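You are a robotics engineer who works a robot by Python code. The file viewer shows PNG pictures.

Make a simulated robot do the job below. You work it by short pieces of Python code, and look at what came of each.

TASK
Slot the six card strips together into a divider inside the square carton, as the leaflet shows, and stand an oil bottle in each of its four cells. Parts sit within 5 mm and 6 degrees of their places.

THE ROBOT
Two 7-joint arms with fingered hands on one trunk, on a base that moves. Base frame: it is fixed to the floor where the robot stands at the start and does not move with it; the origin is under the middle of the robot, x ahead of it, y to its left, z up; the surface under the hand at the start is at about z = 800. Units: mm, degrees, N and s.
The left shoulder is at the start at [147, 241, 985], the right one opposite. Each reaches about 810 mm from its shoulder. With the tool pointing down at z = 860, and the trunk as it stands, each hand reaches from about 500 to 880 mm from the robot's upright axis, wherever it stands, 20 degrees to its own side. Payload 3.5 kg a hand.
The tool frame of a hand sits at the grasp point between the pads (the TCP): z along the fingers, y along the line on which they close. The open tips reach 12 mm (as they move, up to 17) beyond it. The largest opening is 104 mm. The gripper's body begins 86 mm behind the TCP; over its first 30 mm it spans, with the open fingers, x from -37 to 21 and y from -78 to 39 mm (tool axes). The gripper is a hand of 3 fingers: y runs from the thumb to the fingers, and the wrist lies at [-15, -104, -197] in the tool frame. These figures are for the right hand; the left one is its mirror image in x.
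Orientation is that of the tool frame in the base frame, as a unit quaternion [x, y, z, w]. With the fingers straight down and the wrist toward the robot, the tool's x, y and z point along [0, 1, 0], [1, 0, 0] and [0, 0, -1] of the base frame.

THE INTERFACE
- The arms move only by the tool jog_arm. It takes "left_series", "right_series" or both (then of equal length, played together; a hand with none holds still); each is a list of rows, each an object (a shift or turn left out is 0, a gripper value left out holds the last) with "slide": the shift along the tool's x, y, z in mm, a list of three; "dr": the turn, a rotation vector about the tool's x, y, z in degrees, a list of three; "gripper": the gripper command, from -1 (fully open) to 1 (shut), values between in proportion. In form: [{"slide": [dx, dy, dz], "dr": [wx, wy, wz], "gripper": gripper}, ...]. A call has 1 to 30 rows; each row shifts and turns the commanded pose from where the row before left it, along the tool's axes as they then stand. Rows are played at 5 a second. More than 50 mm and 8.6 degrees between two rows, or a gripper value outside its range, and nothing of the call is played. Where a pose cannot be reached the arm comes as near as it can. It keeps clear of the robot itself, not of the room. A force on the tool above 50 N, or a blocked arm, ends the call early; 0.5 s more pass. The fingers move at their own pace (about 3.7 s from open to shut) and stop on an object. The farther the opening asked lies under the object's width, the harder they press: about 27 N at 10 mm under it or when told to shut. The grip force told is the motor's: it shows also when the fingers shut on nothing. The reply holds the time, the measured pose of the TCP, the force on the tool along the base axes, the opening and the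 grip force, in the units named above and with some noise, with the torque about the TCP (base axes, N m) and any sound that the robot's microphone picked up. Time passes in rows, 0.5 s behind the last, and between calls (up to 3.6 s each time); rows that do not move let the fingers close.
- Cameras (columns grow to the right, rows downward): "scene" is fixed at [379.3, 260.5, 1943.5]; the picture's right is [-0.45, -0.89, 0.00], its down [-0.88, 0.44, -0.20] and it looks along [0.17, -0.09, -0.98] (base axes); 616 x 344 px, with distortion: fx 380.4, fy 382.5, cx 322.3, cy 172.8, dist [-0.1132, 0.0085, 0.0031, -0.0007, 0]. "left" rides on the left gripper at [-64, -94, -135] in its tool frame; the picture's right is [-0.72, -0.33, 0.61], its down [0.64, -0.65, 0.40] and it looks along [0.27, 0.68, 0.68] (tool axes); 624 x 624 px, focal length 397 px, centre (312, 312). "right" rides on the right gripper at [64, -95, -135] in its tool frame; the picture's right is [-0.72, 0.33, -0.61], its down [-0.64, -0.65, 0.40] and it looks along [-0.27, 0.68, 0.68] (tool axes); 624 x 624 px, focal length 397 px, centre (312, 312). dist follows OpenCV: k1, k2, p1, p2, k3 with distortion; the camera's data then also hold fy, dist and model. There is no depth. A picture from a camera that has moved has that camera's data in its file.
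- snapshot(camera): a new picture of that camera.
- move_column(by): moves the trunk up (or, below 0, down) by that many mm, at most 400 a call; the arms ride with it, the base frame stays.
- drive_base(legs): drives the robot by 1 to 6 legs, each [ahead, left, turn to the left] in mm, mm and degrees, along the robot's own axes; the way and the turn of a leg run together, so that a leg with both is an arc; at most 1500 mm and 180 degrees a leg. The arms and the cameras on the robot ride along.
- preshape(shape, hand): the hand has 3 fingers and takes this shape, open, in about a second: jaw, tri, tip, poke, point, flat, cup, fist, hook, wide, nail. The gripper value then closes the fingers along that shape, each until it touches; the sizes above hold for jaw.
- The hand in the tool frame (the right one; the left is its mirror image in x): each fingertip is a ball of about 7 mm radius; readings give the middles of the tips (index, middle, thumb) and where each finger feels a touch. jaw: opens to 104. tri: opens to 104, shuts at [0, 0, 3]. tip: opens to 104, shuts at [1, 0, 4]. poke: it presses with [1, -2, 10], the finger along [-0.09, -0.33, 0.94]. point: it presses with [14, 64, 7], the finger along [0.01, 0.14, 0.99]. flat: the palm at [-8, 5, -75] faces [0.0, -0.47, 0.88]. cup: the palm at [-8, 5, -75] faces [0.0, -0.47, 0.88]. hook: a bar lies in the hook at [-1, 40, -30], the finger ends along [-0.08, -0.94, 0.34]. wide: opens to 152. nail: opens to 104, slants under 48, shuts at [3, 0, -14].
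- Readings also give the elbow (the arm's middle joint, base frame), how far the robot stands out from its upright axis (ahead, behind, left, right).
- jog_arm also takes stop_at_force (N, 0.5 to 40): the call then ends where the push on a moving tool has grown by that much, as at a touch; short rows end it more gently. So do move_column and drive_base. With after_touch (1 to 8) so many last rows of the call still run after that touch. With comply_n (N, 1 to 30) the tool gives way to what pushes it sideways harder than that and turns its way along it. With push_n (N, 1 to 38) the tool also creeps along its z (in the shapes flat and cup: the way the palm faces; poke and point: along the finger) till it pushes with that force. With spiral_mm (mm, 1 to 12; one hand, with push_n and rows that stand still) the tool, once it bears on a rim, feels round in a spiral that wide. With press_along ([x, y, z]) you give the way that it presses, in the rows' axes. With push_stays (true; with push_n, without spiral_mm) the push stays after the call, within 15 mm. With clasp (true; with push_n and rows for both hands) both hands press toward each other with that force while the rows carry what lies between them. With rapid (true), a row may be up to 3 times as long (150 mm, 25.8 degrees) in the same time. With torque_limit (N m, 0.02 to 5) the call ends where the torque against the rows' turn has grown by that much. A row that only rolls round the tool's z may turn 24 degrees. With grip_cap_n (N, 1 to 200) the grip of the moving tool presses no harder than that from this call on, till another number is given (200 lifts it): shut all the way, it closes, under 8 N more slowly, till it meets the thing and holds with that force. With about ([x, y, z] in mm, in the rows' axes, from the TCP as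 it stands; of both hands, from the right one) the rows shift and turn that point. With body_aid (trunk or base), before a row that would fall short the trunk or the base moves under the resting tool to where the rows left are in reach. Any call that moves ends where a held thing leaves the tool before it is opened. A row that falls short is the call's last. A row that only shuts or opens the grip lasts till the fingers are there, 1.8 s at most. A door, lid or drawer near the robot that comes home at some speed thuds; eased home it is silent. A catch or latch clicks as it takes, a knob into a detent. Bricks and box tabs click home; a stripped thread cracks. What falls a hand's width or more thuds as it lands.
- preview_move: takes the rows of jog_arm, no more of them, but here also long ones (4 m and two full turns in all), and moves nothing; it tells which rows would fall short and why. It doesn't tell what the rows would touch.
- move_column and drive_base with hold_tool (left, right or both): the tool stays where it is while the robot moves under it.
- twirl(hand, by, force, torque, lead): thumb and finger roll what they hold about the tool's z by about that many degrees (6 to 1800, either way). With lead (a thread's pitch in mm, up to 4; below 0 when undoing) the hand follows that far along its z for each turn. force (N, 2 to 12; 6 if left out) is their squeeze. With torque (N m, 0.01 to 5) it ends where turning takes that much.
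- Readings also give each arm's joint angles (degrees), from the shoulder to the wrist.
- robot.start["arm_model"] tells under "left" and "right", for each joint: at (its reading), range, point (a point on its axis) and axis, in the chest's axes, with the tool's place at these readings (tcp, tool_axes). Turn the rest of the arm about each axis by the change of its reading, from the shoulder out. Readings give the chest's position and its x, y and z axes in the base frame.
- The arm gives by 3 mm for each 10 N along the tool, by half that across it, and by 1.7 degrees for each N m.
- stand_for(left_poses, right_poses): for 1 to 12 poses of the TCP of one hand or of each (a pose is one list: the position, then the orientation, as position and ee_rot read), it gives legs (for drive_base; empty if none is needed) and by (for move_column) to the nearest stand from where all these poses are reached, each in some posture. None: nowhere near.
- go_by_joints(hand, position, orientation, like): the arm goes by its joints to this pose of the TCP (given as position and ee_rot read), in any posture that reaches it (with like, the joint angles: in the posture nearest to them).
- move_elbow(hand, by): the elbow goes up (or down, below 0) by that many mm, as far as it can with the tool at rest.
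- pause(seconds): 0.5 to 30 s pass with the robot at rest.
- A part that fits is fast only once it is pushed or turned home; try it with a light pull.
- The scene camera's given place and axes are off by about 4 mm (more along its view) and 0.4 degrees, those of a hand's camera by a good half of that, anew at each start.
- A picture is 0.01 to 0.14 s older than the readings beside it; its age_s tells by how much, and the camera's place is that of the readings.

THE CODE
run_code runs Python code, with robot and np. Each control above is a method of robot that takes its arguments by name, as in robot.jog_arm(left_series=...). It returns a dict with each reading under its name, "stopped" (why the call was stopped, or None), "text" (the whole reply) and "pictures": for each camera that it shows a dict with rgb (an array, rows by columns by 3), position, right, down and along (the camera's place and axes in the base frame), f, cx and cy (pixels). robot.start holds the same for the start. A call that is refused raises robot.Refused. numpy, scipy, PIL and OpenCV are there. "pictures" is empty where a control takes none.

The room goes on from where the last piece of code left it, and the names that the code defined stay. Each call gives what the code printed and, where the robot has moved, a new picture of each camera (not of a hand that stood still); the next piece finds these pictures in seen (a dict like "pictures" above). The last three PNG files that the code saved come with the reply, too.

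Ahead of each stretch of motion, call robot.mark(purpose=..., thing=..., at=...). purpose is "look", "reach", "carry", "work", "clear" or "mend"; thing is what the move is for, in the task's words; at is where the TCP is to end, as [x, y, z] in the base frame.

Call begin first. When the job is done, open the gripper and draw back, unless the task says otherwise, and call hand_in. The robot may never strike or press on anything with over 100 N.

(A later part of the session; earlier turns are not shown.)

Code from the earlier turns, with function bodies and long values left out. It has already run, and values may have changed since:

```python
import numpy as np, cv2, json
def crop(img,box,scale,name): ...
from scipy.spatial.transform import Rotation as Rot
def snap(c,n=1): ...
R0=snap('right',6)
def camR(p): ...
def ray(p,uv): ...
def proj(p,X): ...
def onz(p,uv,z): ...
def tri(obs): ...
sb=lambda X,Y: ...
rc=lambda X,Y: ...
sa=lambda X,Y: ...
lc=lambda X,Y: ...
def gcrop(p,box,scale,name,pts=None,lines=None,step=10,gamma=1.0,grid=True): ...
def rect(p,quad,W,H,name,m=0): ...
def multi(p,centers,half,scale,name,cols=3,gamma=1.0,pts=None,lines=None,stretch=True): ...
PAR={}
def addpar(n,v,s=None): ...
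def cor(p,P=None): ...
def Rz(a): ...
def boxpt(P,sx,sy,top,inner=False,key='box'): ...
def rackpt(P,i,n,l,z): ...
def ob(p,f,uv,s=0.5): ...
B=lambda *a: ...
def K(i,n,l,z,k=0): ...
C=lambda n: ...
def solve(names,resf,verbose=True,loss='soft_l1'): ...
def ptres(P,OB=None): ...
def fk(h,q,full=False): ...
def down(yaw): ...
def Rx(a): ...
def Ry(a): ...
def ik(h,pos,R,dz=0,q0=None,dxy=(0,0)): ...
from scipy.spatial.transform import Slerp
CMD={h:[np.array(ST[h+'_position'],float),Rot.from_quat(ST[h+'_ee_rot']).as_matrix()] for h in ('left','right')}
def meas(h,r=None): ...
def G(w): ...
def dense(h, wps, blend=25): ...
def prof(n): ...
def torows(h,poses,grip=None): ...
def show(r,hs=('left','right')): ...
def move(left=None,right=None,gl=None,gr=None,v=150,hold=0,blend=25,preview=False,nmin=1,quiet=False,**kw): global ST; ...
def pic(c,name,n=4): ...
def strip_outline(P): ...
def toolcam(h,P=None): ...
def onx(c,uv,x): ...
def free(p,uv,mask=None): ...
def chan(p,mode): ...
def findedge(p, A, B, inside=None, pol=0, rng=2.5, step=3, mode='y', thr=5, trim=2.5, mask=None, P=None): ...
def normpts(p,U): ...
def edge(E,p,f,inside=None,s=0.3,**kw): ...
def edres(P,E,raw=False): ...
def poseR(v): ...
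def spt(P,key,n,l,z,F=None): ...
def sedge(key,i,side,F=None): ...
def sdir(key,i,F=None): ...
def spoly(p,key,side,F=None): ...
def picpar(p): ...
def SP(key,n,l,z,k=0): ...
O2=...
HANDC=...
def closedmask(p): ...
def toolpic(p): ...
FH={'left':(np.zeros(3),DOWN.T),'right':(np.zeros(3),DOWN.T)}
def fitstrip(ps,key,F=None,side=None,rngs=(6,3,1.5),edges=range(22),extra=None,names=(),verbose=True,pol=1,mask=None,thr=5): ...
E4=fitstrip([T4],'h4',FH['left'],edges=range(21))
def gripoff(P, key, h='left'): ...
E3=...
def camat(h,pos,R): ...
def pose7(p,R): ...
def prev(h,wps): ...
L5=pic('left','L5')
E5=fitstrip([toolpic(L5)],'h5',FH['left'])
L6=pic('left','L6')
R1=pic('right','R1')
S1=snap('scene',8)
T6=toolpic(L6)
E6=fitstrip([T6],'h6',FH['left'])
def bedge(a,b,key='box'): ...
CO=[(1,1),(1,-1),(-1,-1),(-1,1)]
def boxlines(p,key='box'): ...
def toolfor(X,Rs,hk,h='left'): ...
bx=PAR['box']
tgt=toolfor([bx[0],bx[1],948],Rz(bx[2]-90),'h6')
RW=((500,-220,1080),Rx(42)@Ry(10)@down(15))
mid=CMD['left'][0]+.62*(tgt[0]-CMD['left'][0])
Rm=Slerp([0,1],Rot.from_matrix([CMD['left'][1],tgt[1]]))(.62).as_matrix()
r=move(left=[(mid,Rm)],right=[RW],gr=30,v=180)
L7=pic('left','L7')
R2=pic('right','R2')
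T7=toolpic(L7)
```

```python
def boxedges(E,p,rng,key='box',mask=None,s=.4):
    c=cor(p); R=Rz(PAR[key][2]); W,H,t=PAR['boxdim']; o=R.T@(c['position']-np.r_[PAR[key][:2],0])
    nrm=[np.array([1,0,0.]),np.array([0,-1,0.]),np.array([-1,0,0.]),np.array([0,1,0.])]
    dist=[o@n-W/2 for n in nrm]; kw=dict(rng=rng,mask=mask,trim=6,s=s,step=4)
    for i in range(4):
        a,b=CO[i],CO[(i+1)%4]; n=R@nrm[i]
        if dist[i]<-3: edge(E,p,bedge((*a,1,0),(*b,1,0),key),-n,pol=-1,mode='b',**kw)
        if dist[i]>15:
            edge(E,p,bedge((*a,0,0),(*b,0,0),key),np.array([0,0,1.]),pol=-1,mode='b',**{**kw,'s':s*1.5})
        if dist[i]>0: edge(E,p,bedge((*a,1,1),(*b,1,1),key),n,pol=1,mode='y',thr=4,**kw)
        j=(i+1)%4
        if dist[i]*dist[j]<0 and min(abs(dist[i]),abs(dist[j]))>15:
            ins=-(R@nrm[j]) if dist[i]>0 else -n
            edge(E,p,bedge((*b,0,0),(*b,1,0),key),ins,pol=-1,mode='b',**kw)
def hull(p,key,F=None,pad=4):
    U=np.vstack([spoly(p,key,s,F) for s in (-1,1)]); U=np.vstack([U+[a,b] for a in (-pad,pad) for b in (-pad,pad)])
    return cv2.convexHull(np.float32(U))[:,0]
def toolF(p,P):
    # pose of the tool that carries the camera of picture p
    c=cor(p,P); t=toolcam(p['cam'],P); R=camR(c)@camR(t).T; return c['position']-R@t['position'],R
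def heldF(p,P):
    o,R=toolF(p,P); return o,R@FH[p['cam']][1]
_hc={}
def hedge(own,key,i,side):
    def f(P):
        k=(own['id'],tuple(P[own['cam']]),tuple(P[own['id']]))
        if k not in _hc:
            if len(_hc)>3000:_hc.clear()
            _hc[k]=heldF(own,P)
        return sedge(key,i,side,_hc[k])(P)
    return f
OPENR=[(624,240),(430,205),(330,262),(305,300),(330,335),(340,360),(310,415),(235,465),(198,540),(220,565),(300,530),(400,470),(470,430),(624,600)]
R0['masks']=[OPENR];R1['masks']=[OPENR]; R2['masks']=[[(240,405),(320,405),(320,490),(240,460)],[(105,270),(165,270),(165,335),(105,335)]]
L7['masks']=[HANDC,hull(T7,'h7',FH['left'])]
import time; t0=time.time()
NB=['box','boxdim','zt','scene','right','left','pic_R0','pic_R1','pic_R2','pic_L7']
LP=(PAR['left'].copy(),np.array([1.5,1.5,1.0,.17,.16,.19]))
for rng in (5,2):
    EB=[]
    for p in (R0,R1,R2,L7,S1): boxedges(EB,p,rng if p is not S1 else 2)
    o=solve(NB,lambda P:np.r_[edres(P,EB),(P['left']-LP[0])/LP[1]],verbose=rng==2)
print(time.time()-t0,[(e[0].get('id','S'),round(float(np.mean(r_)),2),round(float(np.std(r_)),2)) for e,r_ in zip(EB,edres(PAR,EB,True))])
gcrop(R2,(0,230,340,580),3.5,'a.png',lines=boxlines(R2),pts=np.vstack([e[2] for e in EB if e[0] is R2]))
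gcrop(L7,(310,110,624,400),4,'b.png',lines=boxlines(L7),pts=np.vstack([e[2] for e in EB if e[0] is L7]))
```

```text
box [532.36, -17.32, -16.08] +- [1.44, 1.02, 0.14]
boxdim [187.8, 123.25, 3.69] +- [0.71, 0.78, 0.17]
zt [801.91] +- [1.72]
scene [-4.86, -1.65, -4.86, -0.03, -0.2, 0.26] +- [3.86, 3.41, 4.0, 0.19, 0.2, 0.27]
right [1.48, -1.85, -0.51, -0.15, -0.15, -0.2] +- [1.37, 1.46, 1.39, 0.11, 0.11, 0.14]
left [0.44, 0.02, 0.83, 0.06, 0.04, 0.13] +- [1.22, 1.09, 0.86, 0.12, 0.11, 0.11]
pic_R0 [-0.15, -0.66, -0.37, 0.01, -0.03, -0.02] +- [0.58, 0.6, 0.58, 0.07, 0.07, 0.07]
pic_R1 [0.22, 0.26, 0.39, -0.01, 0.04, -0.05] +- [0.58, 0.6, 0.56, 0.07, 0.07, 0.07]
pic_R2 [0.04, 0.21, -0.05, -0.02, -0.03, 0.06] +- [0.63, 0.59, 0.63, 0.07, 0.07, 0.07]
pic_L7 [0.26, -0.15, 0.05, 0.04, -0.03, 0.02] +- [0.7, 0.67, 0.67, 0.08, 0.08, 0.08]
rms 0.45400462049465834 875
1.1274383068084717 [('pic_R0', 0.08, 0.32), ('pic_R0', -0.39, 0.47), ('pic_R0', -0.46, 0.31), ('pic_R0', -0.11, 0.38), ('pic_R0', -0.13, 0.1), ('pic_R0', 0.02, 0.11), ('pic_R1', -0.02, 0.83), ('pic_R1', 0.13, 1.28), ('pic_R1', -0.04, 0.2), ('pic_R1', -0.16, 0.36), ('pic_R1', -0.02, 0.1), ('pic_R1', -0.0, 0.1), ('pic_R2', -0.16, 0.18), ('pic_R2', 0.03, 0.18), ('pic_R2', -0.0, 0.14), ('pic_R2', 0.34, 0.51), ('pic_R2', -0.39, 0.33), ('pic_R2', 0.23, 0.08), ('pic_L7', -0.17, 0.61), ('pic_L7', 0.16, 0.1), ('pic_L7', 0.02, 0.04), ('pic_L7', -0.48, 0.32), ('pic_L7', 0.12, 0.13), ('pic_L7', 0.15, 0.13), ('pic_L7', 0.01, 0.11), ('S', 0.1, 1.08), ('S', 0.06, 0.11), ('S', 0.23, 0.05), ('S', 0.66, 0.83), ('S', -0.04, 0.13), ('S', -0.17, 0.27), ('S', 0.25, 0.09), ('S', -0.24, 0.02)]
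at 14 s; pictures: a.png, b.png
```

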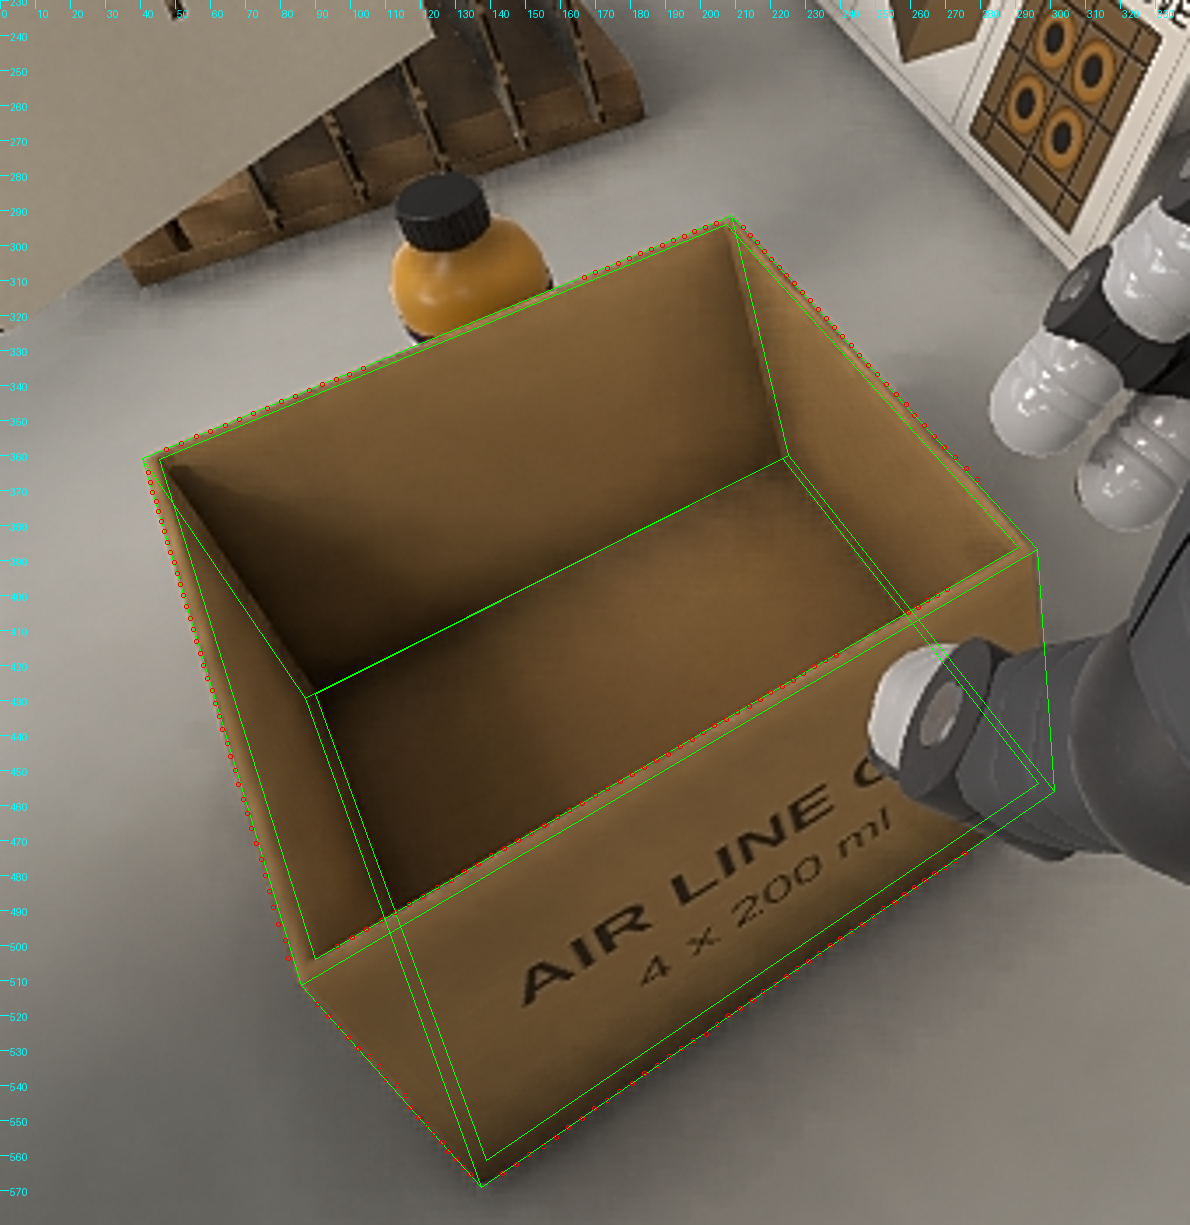

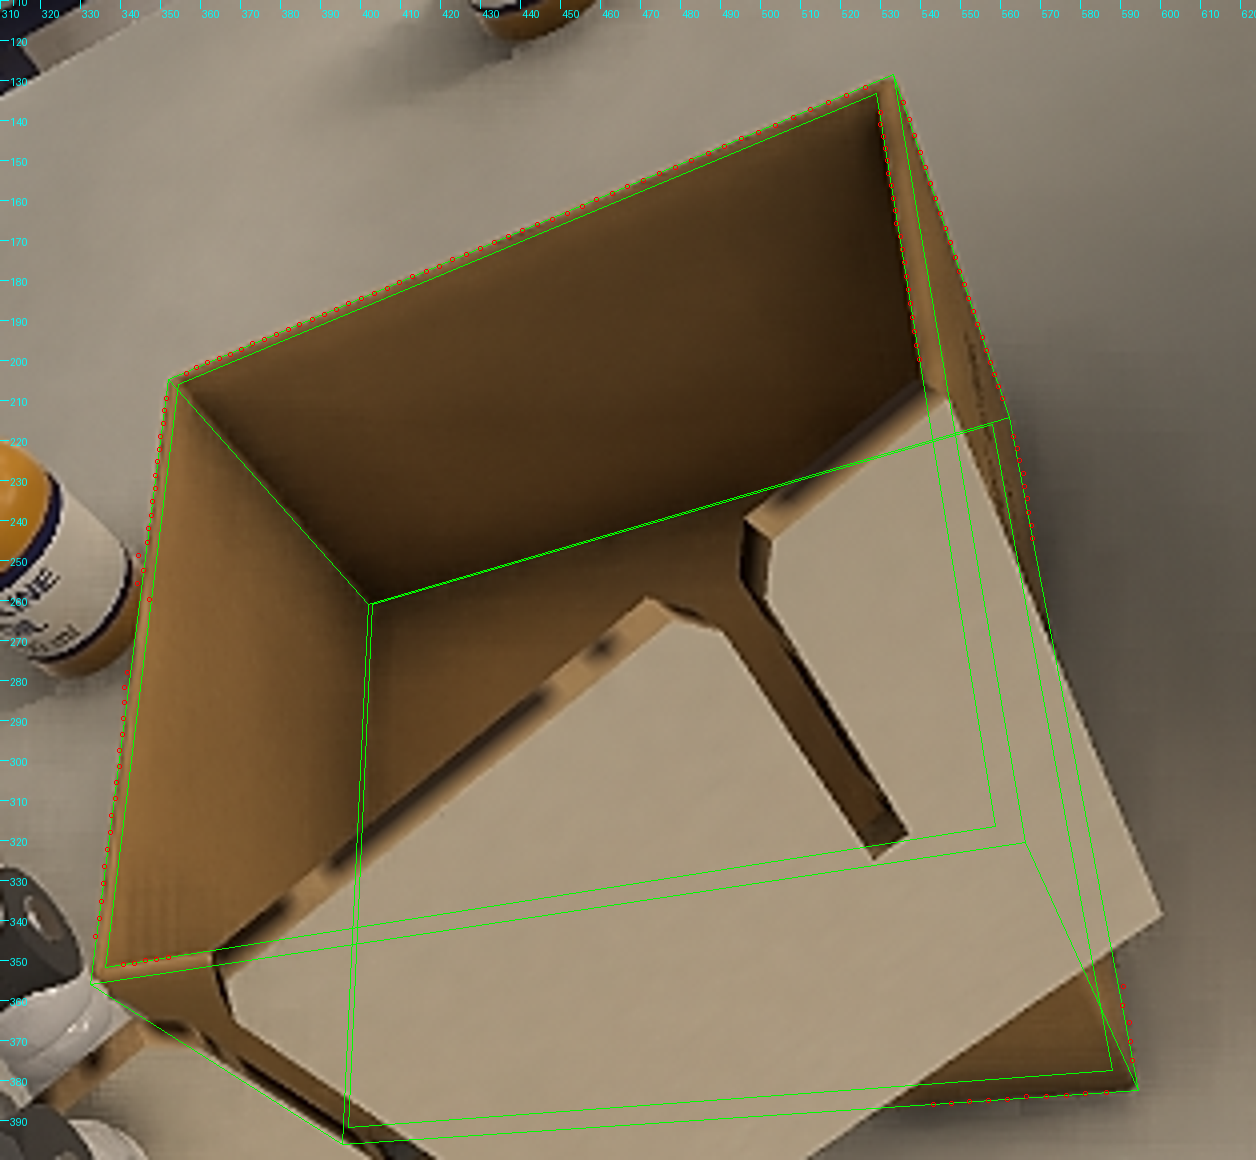

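```python
bx=PAR['box']; tgt=toolfor([bx[0],bx[1],936],Rz(bx[2]-90),'h7')
r=move(left=[(tgt[0]+[3,25,10],tgt[1]),tgt],v=150)
L8=pic('left','L8',6); closedmask(L8); R3=pic('right','R3',6); picpar(L8); R3['id']='pic_R2'
print(R3['position'],R2['position'])
addpar('h8',PAR['h7'],[20,20,20,5,5,5]); T8=toolpic(L8); E8=fitstrip([T8],'h8',FH['left'])
gcrop(R3,(0,150,340,580),3,'a.png',lines=boxlines(R3)[:2]+[spoly(R3,'h8',1,heldF(L8,PAR))])
gcrop(L8,(190,150,624,624),2.8,'b.png',lines=boxlines(L8)[:2])
```

```text
t 16.9 stopped None {}
left [ 550.9  -24.1 1043.5] dp [ 0.7 -0.6  0.1] drot [0.07, 0.08, 0.11] F [0.7, 0.0, -0.4] T [0.0, -0.01, 0.01] w 2.2 gf 12.0 [[-5.2, 6.3, 3.4], [9.0, 5.8, 3.7], [0.6, -7.8, 2.4]] {'left_touch': [[-5.1, 0.2, 2.9], [9.2, 0.5, 1.8], [-0.3, -2.5, 3.1]]} q [98.4, 4.2, -53.1, 54.7, 100.2, -94.5, -52.7]
[ 416.9 -293.4 1219.3] [ 417.  -293.6 1219. ]
h8 [-7.38, -17.67, -107.3, 1.43, 3.98, 1.41] +- [0.07, 0.07, 0.09, 0.04, 0.05, 0.05]
rms 0.7887790564080698 379
edge px rms 0.54
at 17 s; pictures: scene, left, a.png, b.png
```

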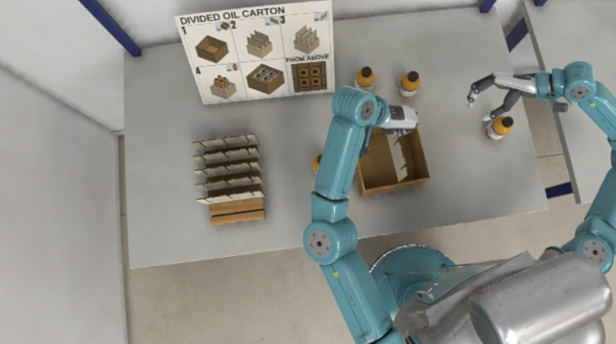

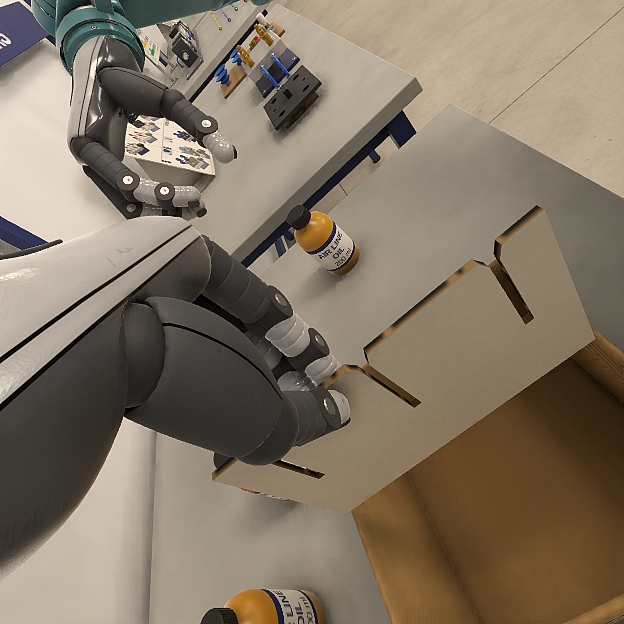

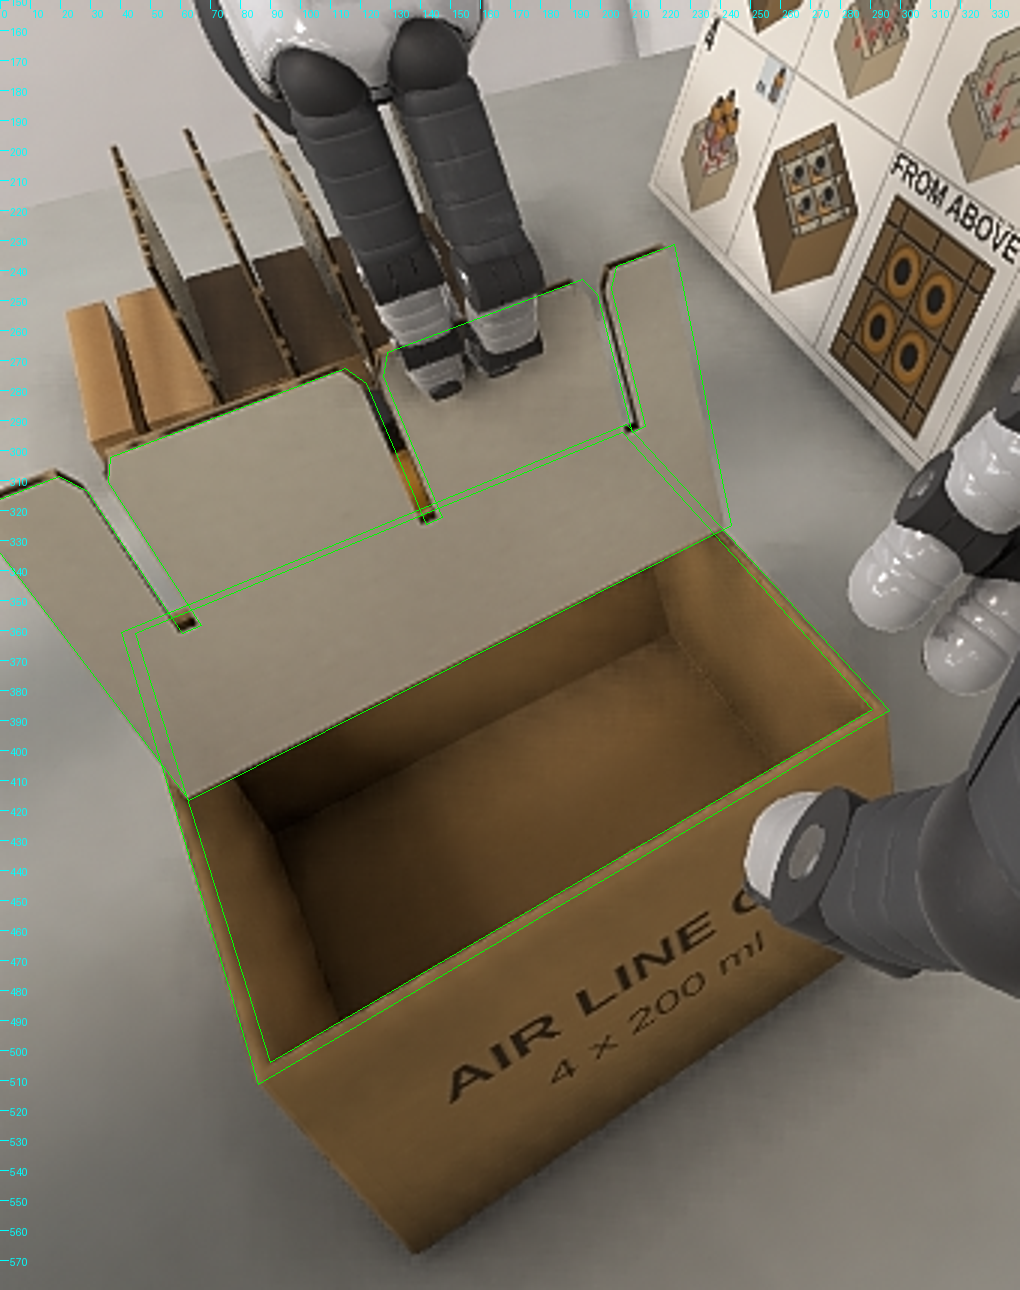

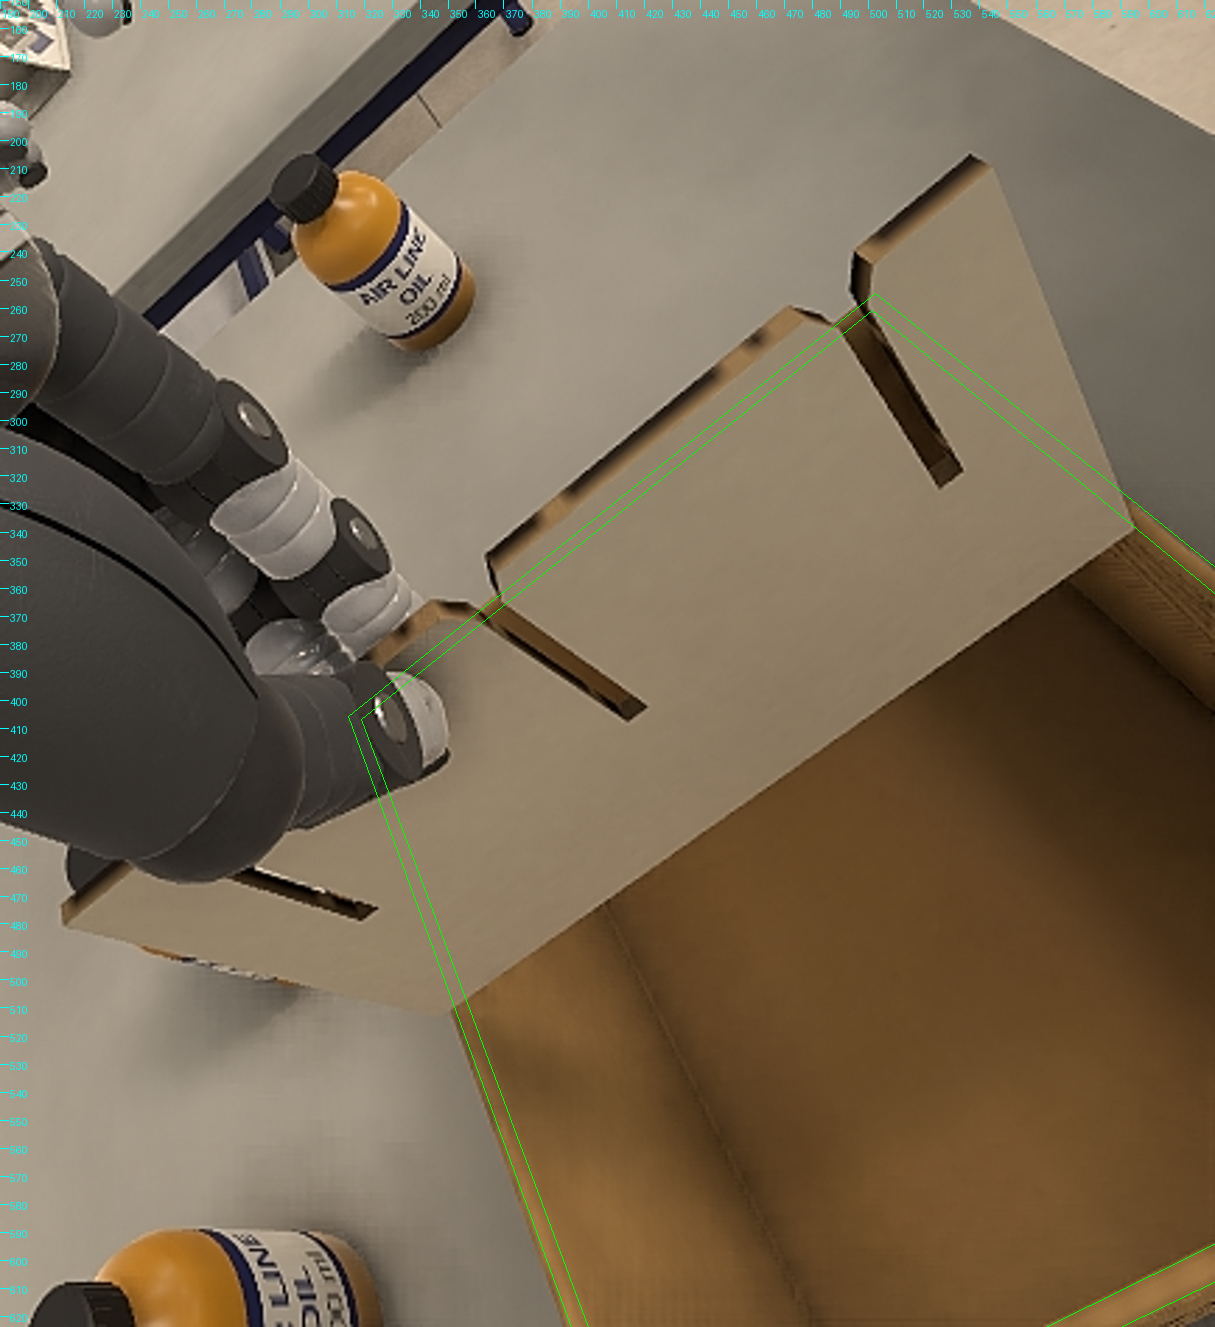

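```python
def stripedges(E,p,key,F,rng,edges=range(22),mask=None,thr=4,fn=None,s=.3):
    c=cor(p); o=spt(PAR,key,0,0,0,F); sd_=np.sign((c['position']-o)@(spt(PAR,key,1,0,0,F)-o))
    for i in edges:
        f=sedge(key,i,sd_,F); A,B=f(PAR); ins=sdir(key,i,F); v=c['position']-(A+B)/2; vis=-(v@ins)/np.linalg.norm(v)
        wpx=vis*PAR['sd'][3]*p['f']/np.linalg.norm(v)
        if 0.15<wpx<1.0: continue
        edge(E,p,f if fn is None else fn(i,sd_),ins,pol=1 if wpx>=1 else 0,rng=rng,trim=max(2,rng*.7),mask=mask,thr=thr,s=s)
def fitstrip(ps,key,F=None,rngs=(5,2.5,1.2),edges=range(22),extra=None,names=(),verbose=True,mask=None,thr=3):
    for k,rng in enumerate(rngs):
        E=[]
        for p in ps: stripedges(E,p,key,F,rng,[i for i in edges if rng<3 or i not in (3,5,9,11,15,17)],mask,thr)
        o=solve([key]+list(names),(lambda P:edres(P,E)) if extra is None else (lambda P:np.r_[edres(P,E),extra(P)]),verbose=verbose and k==len(rngs)-1)
    if verbose: print('edge px rms',np.std(np.concatenate(edres(PAR,E,True))).round(2))
    return E
E8=fitstrip([T8],'h8',FH['left'])
def worldpose(key,F):
    R=F[1]@poseR(PAR[key]); return np.r_[F[0]+F[1]@PAR[key][:3],Rot.from_matrix(R).as_euler('ZYX',degrees=True)]
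w=worldpose('h8',heldF(L8,PAR)); print('from left',np.round(w,2).tolist())
addpar('w8',w,[20,20,20,5,5,5])
R3['masks']=[R2['masks'][0],[(118,240),(185,230),(188,275),(150,290),(130,280)]]
EW8=fitstrip([R3],'w8')
gcrop(R3,(0,210,270,440),5,'a.png',lines=[spoly(R3,'w8',1)],pts=np.vstack([e[2] for e in EW8]))
multi(L8,[(594,337),(352,511),(606,610)],18,13,'b.png')
multi(R3,[(62,414),(240,328),(88,505)],18,13,'c.png')
```

```text
h8 [-7.36, -17.85, -107.18, 1.51, 4.04, 1.29] +- [0.07, 0.07, 0.09, 0.04, 0.05, 0.05]
rms 0.6305661295996363 367
edge px rms 0.43
from left [533.14, -19.65, 938.04, -104.76, -0.16, 0.9]
w8 [533.39, -16.01, 935.44, -105.06, -0.49, 1.0] +- [0.11, 0.2, 0.16, 0.13, 0.12, 0.07]
rms 0.18675651013564545 239
edge px rms 0.12
at 17 s; pictures: a.png, b.png, c.png
```

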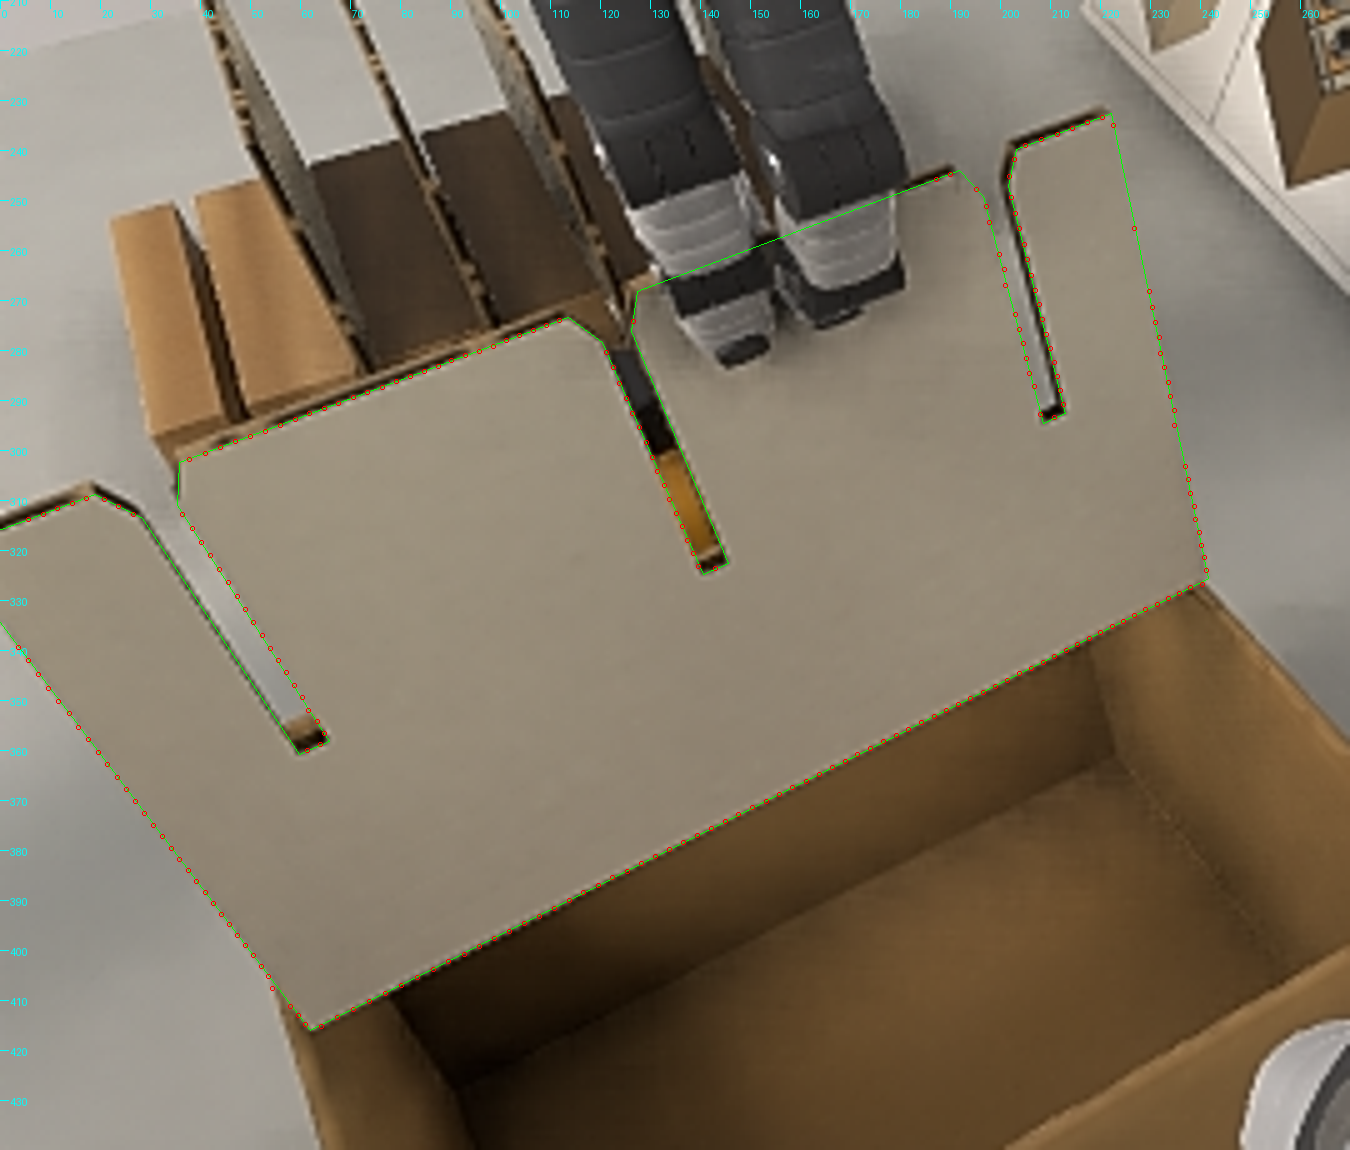

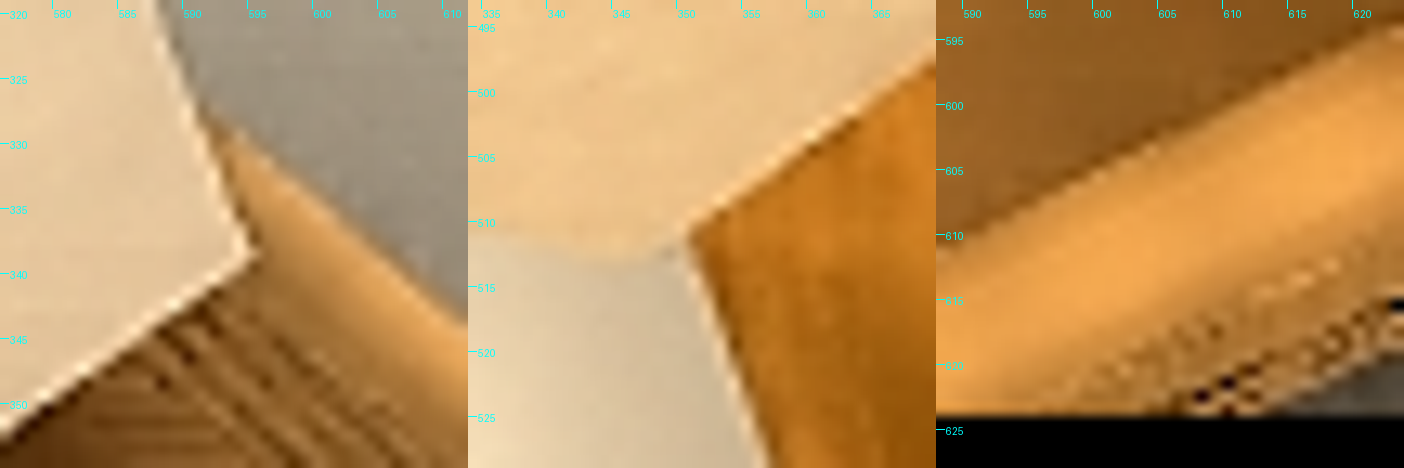

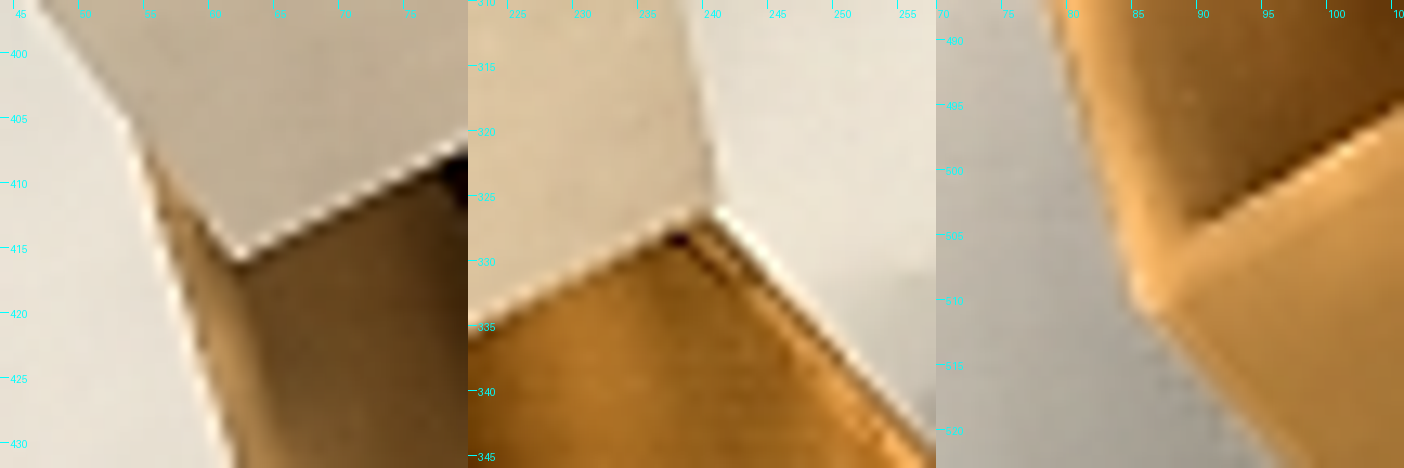

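```python
addpar('br',1.2,.5)
def redge(p,a,b,n1,n2,ins,key):
    # rounded edge between faces with normals n1,n2: line of its silhouette
    A,B=bedge(a,b,key)(PAR); t=np.cross(B-A,cor(p)['position']-A); t/=np.linalg.norm(t)
    if t@(n1+n2)<0: t=-t
    d=t-n1-n2
    return lambda P:(boxpt(P,*a,key=key)+P['br'][0]*d,boxpt(P,*b,key=key)+P['br'][0]*d)
def boxedges(E,p,rng,key='box',mask=None,s=.4):
    c=cor(p); R=Rz(PAR[key][2]); W,H,t=PAR['boxdim']; o=R.T@(c['position']-np.r_[PAR[key][:2],0]); Z=np.array([0,0,1.])
    nrm=[np.array([1,0,0.]),np.array([0,-1,0.]),np.array([-1,0,0.]),np.array([0,1,0.])]
    dist=[o@n-W/2 for n in nrm]; kw=dict(rng=rng,mask=mask,trim=6,s=s,step=4)
    for i in range(4):
        a,b=CO[i],CO[(i+1)%4]; n=R@nrm[i]
        if dist[i]<-3: edge(E,p,redge(p,(*a,1,0),(*b,1,0),n,Z,-n,key),-n,pol=-1,mode='b',**kw)
        if dist[i]>15: edge(E,p,redge(p,(*a,0,0),(*b,0,0),n,-Z,Z,key),Z,pol=-1,mode='b',**{**kw,'s':s*1.5})
        if dist[i]>0: edge(E,p,redge(p,(*a,1,1),(*b,1,1),-n,Z,n,key),n,pol=1,mode='y',thr=4,**kw)
        j=(i+1)%4
        if dist[i]*dist[j]<0 and min(abs(dist[i]),abs(dist[j]))>15:
            ins=-(R@nrm[j]) if dist[i]>0 else -n
            edge(E,p,redge(p,(*b,0,0),(*b,1,0),n,R@nrm[j],ins,key),ins,pol=-1,mode='b',**kw)
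def prune(E,tol=.8):
    out=[]
    for e,r_ in zip(E,edres(PAR,E,True)):
        k=np.abs(r_)<tol
        if k.sum()>=max(1,.3*len(k)): out.append((e[0],e[1],e[2][k],e[3][k],e[4]))
    return out
_rz={}
def Rz(a):
    c,s=np.cos(np.radians(a)),np.sin(np.radians(a)); return np.array([[c,-s,0],[s,c,0],[0,0,1.]])
M8=[hull(T8,'h8',FH['left'])]
def tie(P,own,hk,wk,sp=.15,sr=.1):
    F=heldF(own,P); R=F[1]@poseR(P[hk]); c=np.array([0,0,56.])
    return np.r_[(F[0]+F[1]@P[hk][:3]+R@c-P[wk][:3]-poseR(P[wk])@c)/sp,np.degrees(Rot.from_matrix(R@poseR(P[wk]).T).as_rotvec())/sr]
NALL=['box','boxdim','br','zt','scene','right','left','pic_R0','pic_R1','pic_R2','pic_L7','pic_L8','r0','pic_L0','pic_L1','pic_L2','pic_L3','sd','sw','h4','h6','h8','w8']
t0=time.time()
for it in range(2):
    EB=[]
    for p in (R0,R1,R2,L7,S1): boxedges(EB,p,2)
    boxedges(EB,L8,3,mask=M8)
    EA=prune(E3+E4+E6+E8+EW8,.7)+(prune(EB,1.0) if it else EB)
    o=solve(NALL,lambda P:np.r_[edres(P,EA),tie(P,L8,'h8','w8'),(gripoff(P,'h4')+1.1)/.5,(gripoff(P,'h6')+1.1)/.5,(P['sd'][3]-3.95)/.05],verbose=it==1)
print(time.time()-t0,[(e[0].get('id','S'),round(float(np.mean(r_)),2),round(float(np.std(r_)),2)) for e,r_ in zip(EB,edres(PAR,EB,True))])
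def inbox(X,key='box'): return (np.array(X)-np.r_[PAR[key][:2],PAR['zt']])@Rz(PAR[key][2])
def corners(key,F=None): return np.array([spt(PAR,key,0,l*PAR['sd'][0]/2,z*PAR['sd'][1],F) for z in (0,1) for l in (-1,1)])
print(inbox(corners('w8')))
```

```text
box [531.35, -17.32, -16.07] +- [1.48, 1.01, 0.15]
boxdim [188.0, 124.16, 4.13] +- [0.77, 0.84, 0.2]
br [1.83] +- [0.44]
zt [802.49] +- [1.64]
scene [-3.75, 0.11, -2.02, 0.05, -0.2, 0.3] +- [3.7, 3.39, 4.43, 0.19, 0.2, 0.28]
right [1.77, -1.16, -0.2, -0.14, -0.28, -0.09] +- [1.46, 1.48, 1.47, 0.1, 0.12, 0.13]
left [2.03, 0.15, 1.29, 0.21, -0.01, 0.12] +- [1.55, 1.28, 1.39, 0.14, 0.12, 0.11]
pic_R0 [-0.01, -0.43, -0.66, 0.03, -0.01, -0.0] +- [0.58, 0.57, 0.62, 0.07, 0.07, 0.07]
pic_R1 [0.05, 0.38, 0.85, -0.04, 0.05, -0.03] +- [0.58, 0.61, 0.64, 0.07, 0.07, 0.07]
pic_R2 [0.09, -0.04, -0.14, -0.0, -0.06, 0.03] +- [0.63, 0.58, 0.63, 0.07, 0.07, 0.07]
pic_L7 [-0.39, -0.1, -0.44, 0.03, -0.02, -0.02] +- [0.62, 0.62, 0.64, 0.07, 0.07, 0.07]
pic_L8 [0.57, 0.1, 0.52, -0.01, 0.01, 0.04] +- [0.63, 0.61, 0.65, 0.07, 0.07, 0.08]
r0 [588.55, 441.86, 812.82, -19.45, -0.04, 0.01] +- [1.53, 2.2, 3.23, 0.3, 0.31, 0.1]
pic_L0 [0.0, 0.01, -0.01, -0.0, 0.0, -0.0] +- [0.7, 0.68, 0.69, 0.08, 0.08, 0.08]
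pic_L1 [0.04, 0.01, -0.02, -0.0, 0.0, -0.0] +- [0.55, 0.7, 0.68, 0.08, 0.07, 0.08]
pic_L2 [0.11, -0.04, 0.0, 0.0, 0.01, -0.0] +- [0.5, 0.68, 0.68, 0.08, 0.08, 0.08]
pic_L3 [-0.16, 0.03, 0.02, -0.0, -0.01, 0.0] +- [0.5, 0.69, 0.7, 0.08, 0.08, 0.08]
sd [176.95, 110.3, 64.93, 3.94, 54.73] +- [0.74, 0.5, 0.27, 0.05, 0.3]
sw [4.57, 3.13, 6.19] +- [0.06, 0.12, 0.28]
h4 [0.45, -20.52, -106.74, 0.78, -0.7, 0.85] +- [6.6, 2.82, 2.86, 1.59, 3.93, 2.2]
h6 [-7.6, -16.1, -106.98, 1.68, 3.84, 2.12] +- [1.03, 19.98, 2.57, 3.02, 0.52, 3.89]
h8 [-7.89, -19.57, -105.74, 1.38, 3.85, 1.2] +- [1.13, 1.5, 1.36, 0.15, 0.12, 0.1]
w8 [531.45, -18.57, 938.67, -104.94, -0.31, 0.87] +- [1.47, 1.01, 1.3, 0.16, 0.13, 0.1]
rms 0.2869369982356026 1653
10.774720430374146 [('pic_R0', 0.11, 0.13), ('pic_R0', -0.16, 0.42), ('pic_R0', -0.2, 0.33), ('pic_R0', -0.0, 0.13), ('pic_R0', -0.03, 0.07), ('pic_R0', 0.02, 0.14), ('pic_R1', 0.1, 0.71), ('pic_R1', -0.07, 0.31), ('pic_R1', -0.05, 0.21), ('pic_R1', -0.18, 0.36), ('pic_R1', -0.06, 0.06), ('pic_R1', -0.07, 0.07), ('pic_R2', -0.17, 0.18), ('pic_R2', -0.04, 0.18), ('pic_R2', 0.07, 0.14), ('pic_R2', 0.24, 0.37), ('pic_R2', -0.12, 0.21), ('pic_R2', 0.16, 0.09), ('pic_L7', -0.19, 0.45), ('pic_L7', 0.14, 0.11), ('pic_L7', -0.09, 0.04), ('pic_L7', -0.19, 0.33), ('pic_L7', -0.04, 0.13), ('pic_L7', 0.15, 0.14), ('pic_L7', 0.04, 0.11), ('S', 0.01, 1.08), ('S', 0.13, 0.09), ('S', 0.17, 0.06), ('S', 0.83, 0.83), ('S', 0.02, 0.12), ('S', -0.08, 0.27), ('S', 0.28, 0.09), ('S', -0.23, 0.03), ('pic_L8', 0.01, 0.1), ('pic_L8', 0.94, 1.33), ('pic_L8', -0.0, 0.1)]
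[[-88.   -2.9 134.8]
 [ 88.9   0.6 137.5]
 [-89.7  -2.4 245.1]
 [ 87.2   1.1 247.8]]
at 17 s; pictures: none, as the robot has not moved
```

```python
EA=E3+E4+E6+prune(E8+EW8,.7)+prune(EB,.8)
CAL=lambda P:np.r_[edres(P,EA),tie(P,L8,'h8','w8'),(gripoff(P,'h4')+1.1)/.5,(gripoff(P,'h6')+1.1)/.5,(P['sd'][3]-3.95)/.05]
o=solve(NALL,CAL)
print(inbox(corners('w8')))
print('tool by camera',toolF(L8,PAR)[0],'read',L8['tool']['left'][0],'cmd',CMD['left'][0],np.round(np.degrees(Rot.from_matrix(toolF(L8,PAR)[1]@CMD['left'][1].T).as_rotvec()),2).tolist())
print(gripoff(PAR,'h8'))
```

```text
box [532.45, -17.68, -16.08] +- [1.42, 0.65, 0.14]
boxdim [189.07, 124.86, 4.21] +- [0.62, 0.79, 0.2]
br [1.92] +- [0.45]
zt [801.22] +- [1.53]
scene [-4.25, 0.36, -5.99, 0.09, -0.22, 0.22] +- [3.79, 3.44, 4.14, 0.2, 0.2, 0.28]
right [3.42, -1.51, -1.09, -0.14, -0.3, -0.06] +- [1.37, 1.39, 1.33, 0.1, 0.11, 0.12]
left [0.48, 0.4, 0.86, 0.13, 0.09, 0.11] +- [1.46, 1.08, 1.01, 0.12, 0.1, 0.1]
pic_R0 [-0.27, -0.42, -0.32, 0.03, -0.02, -0.01] +- [0.58, 0.57, 0.55, 0.07, 0.07, 0.07]
pic_R1 [0.14, 0.26, 0.78, -0.03, 0.05, -0.03] +- [0.58, 0.59, 0.6, 0.07, 0.07, 0.07]
pic_R2 [0.36, 0.03, -0.45, -0.01, -0.06, 0.03] +- [0.65, 0.58, 0.58, 0.07, 0.07, 0.07]
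pic_L7 [-0.47, -0.05, -0.77, 0.05, -0.04, -0.0] +- [0.62, 0.6, 0.66, 0.08, 0.07, 0.07]
pic_L8 [0.74, 0.09, 0.54, 0.0, -0.01, 0.03] +- [0.66, 0.58, 0.64, 0.07, 0.07, 0.07]
r0 [588.43, 444.15, 812.24, -19.21, -0.01, 0.02] +- [0.8, 1.5, 1.46, 0.15, 0.13, 0.07]
pic_L0 [0.94, 1.13, 0.14, -0.1, 0.1, -0.02] +- [0.69, 0.72, 0.62, 0.07, 0.08, 0.07]
pic_L1 [0.05, -0.35, 0.64, 0.1, -0.01, 0.03] +- [0.49, 0.5, 0.56, 0.07, 0.07, 0.06]
pic_L2 [-0.26, 0.56, -0.45, -0.02, 0.01, -0.03] +- [0.46, 0.51, 0.47, 0.06, 0.06, 0.06]
pic_L3 [-0.77, -1.24, -0.28, -0.03, -0.03, 0.01] +- [0.47, 0.54, 0.5, 0.06, 0.06, 0.06]
sd [177.89, 110.89, 65.29, 3.94, 55.07] +- [0.56, 0.39, 0.21, 0.05, 0.24]
sw [4.58, 3.08, 6.17] +- [0.03, 0.05, 0.1]
h4 [2.53, -20.05, -106.22, 0.42, -1.88, 0.15] +- [0.4, 1.43, 1.33, 0.14, 0.13, 0.08]
h6 [-7.99, -19.38, -106.05, 0.22, 3.74, 0.43] +- [0.4, 1.43, 1.33, 0.14, 0.11, 0.08]
h8 [-7.89, -18.32, -106.13, 1.37, 3.95, 1.14] +- [0.39, 1.43, 1.32, 0.14, 0.11, 0.08]
w8 [532.54, -18.99, 938.21, -104.94, -0.26, 0.83] +- [1.42, 0.65, 1.26, 0.16, 0.12, 0.1]
rms 0.258213014790029 2851
[[-88.5  -3.  135.7]
 [ 89.4   0.6 138.3]
 [-90.1  -2.5 246.6]
 [ 87.8   1.  249.2]]
tool by camera [ 550.6  -24.3 1044.6] read [ 550.9  -24.1 1043.5] cmd [ 550.2  -23.5 1043.4] [-0.08, -0.1, 0.07]
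-1.2225634486602521
at 17 s; pictures: none, as the robot has not moved
```

```python
def corrected(h,wk,X,Rs):
    dR=Rs@poseR(PAR[wk]).T; return np.array(X)+dR@(CMD[h][0]-PAR[wk][:3]),dR@CMD[h][1]
def frombox(v,key='box'): return np.r_[PAR[key][:2],PAR['zt']]+Rz(PAR[key][2])@np.array(v,float)
Rs=Rz(PAR['box'][2]-90)
a=corrected('left','w8',frombox([0,0,131]),Rs); b=corrected('left','w8',frombox([0,0,112]),Rs)
r=move(left=[a,b],v=25,blend=3,stop_at_force=3)
CNT=[10]
def track(h,hk,other=True,draw=True,wmask=None,edges=range(22),omask=None):
    CNT[0]+=1; n=str(CNT[0]); p=pic(h,'A'+n,5); closedmask(p); picpar(p)
    addpar('h'+n,PAR[hk],[20,20,20,5,5,5]); T=toolpic(p); F=FH[h]
    E=fitstrip([T],'h'+n,F,verbose=False,edges=edges,mask=omask); E=prune(E,.6); solve(['h'+n],lambda P:edres(P,E),verbose=False)
    print('in hand',np.round(PAR['h'+n],2).tolist(),'n',sum(len(e[2]) for e in E),'rms',np.std(np.concatenate(edres(PAR,E,True))).round(2))
    p['hk']='h'+n; p['E']=E; p['T']=T; p['wk']='w'+n
    addpar('w'+n,worldpose('h'+n,heldF(p,PAR)),[20,20,20,5,5,5])
    if draw: gcrop(p,(190,130,624,624) if h=='left' else (0,130,434,624),2.5,'a.png',lines=boxlines(p)[:2]+[spoly(T,'h'+n,-1,F)],pts=np.vstack([e[2] for e in E]))
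    return p
def rep(wk,key='box'):
    print(wk,'angles',np.round([(PAR[wk][3]-PAR[key][2]+45)%90-45,PAR[wk][4],(PAR[wk][5]+90)%180-90],2).tolist(),'corners',np.round(inbox(corners(wk),key),1).tolist())
A=track('left','h8'); rep(A['wk'])
B_=pic('right','B11',5); B_['id']='pic_R2'
gcrop(B_,(0,200,340,580),3,'b.png',lines=boxlines(B_)[:2]+[spoly(B_,A['wk'],1)])
```

```text
t 18.9 stopped None {}
left [ 550.5  -24.5 1019.3] dp [-0.8 -1.   1.2] drot [-0.17, 0.2, 0.3] F [0.2, -0.6, 0.0] T [-0.02, 0.01, 0.01] w 2.2 gf 12.2 [[-5.2, 6.3, 3.4], [9.0, 5.8, 3.7], [0.6, -7.8, 2.4]] {'left_touch': [[-4.7, 0.8, 3.4], [9.8, 0.4, 3.9], [0.2, -2.6, 2.5]]} q [96.0, 3.9, -53.7, 54.1, 99.4, -94.3, -54.8]
in hand [-7.89, -18.26, -106.23, 1.39, 3.95, 1.2] n 301 rms 0.25
w11 angles [0.24, -0.11, -0.23] corners [[-88.4, -0.6, 112.2], [89.5, 0.1, 111.5], [-87.9, -0.4, 223.1], [90.0, 0.3, 222.4]]
at 19 s; pictures: scene, left, a.png, b.png
```

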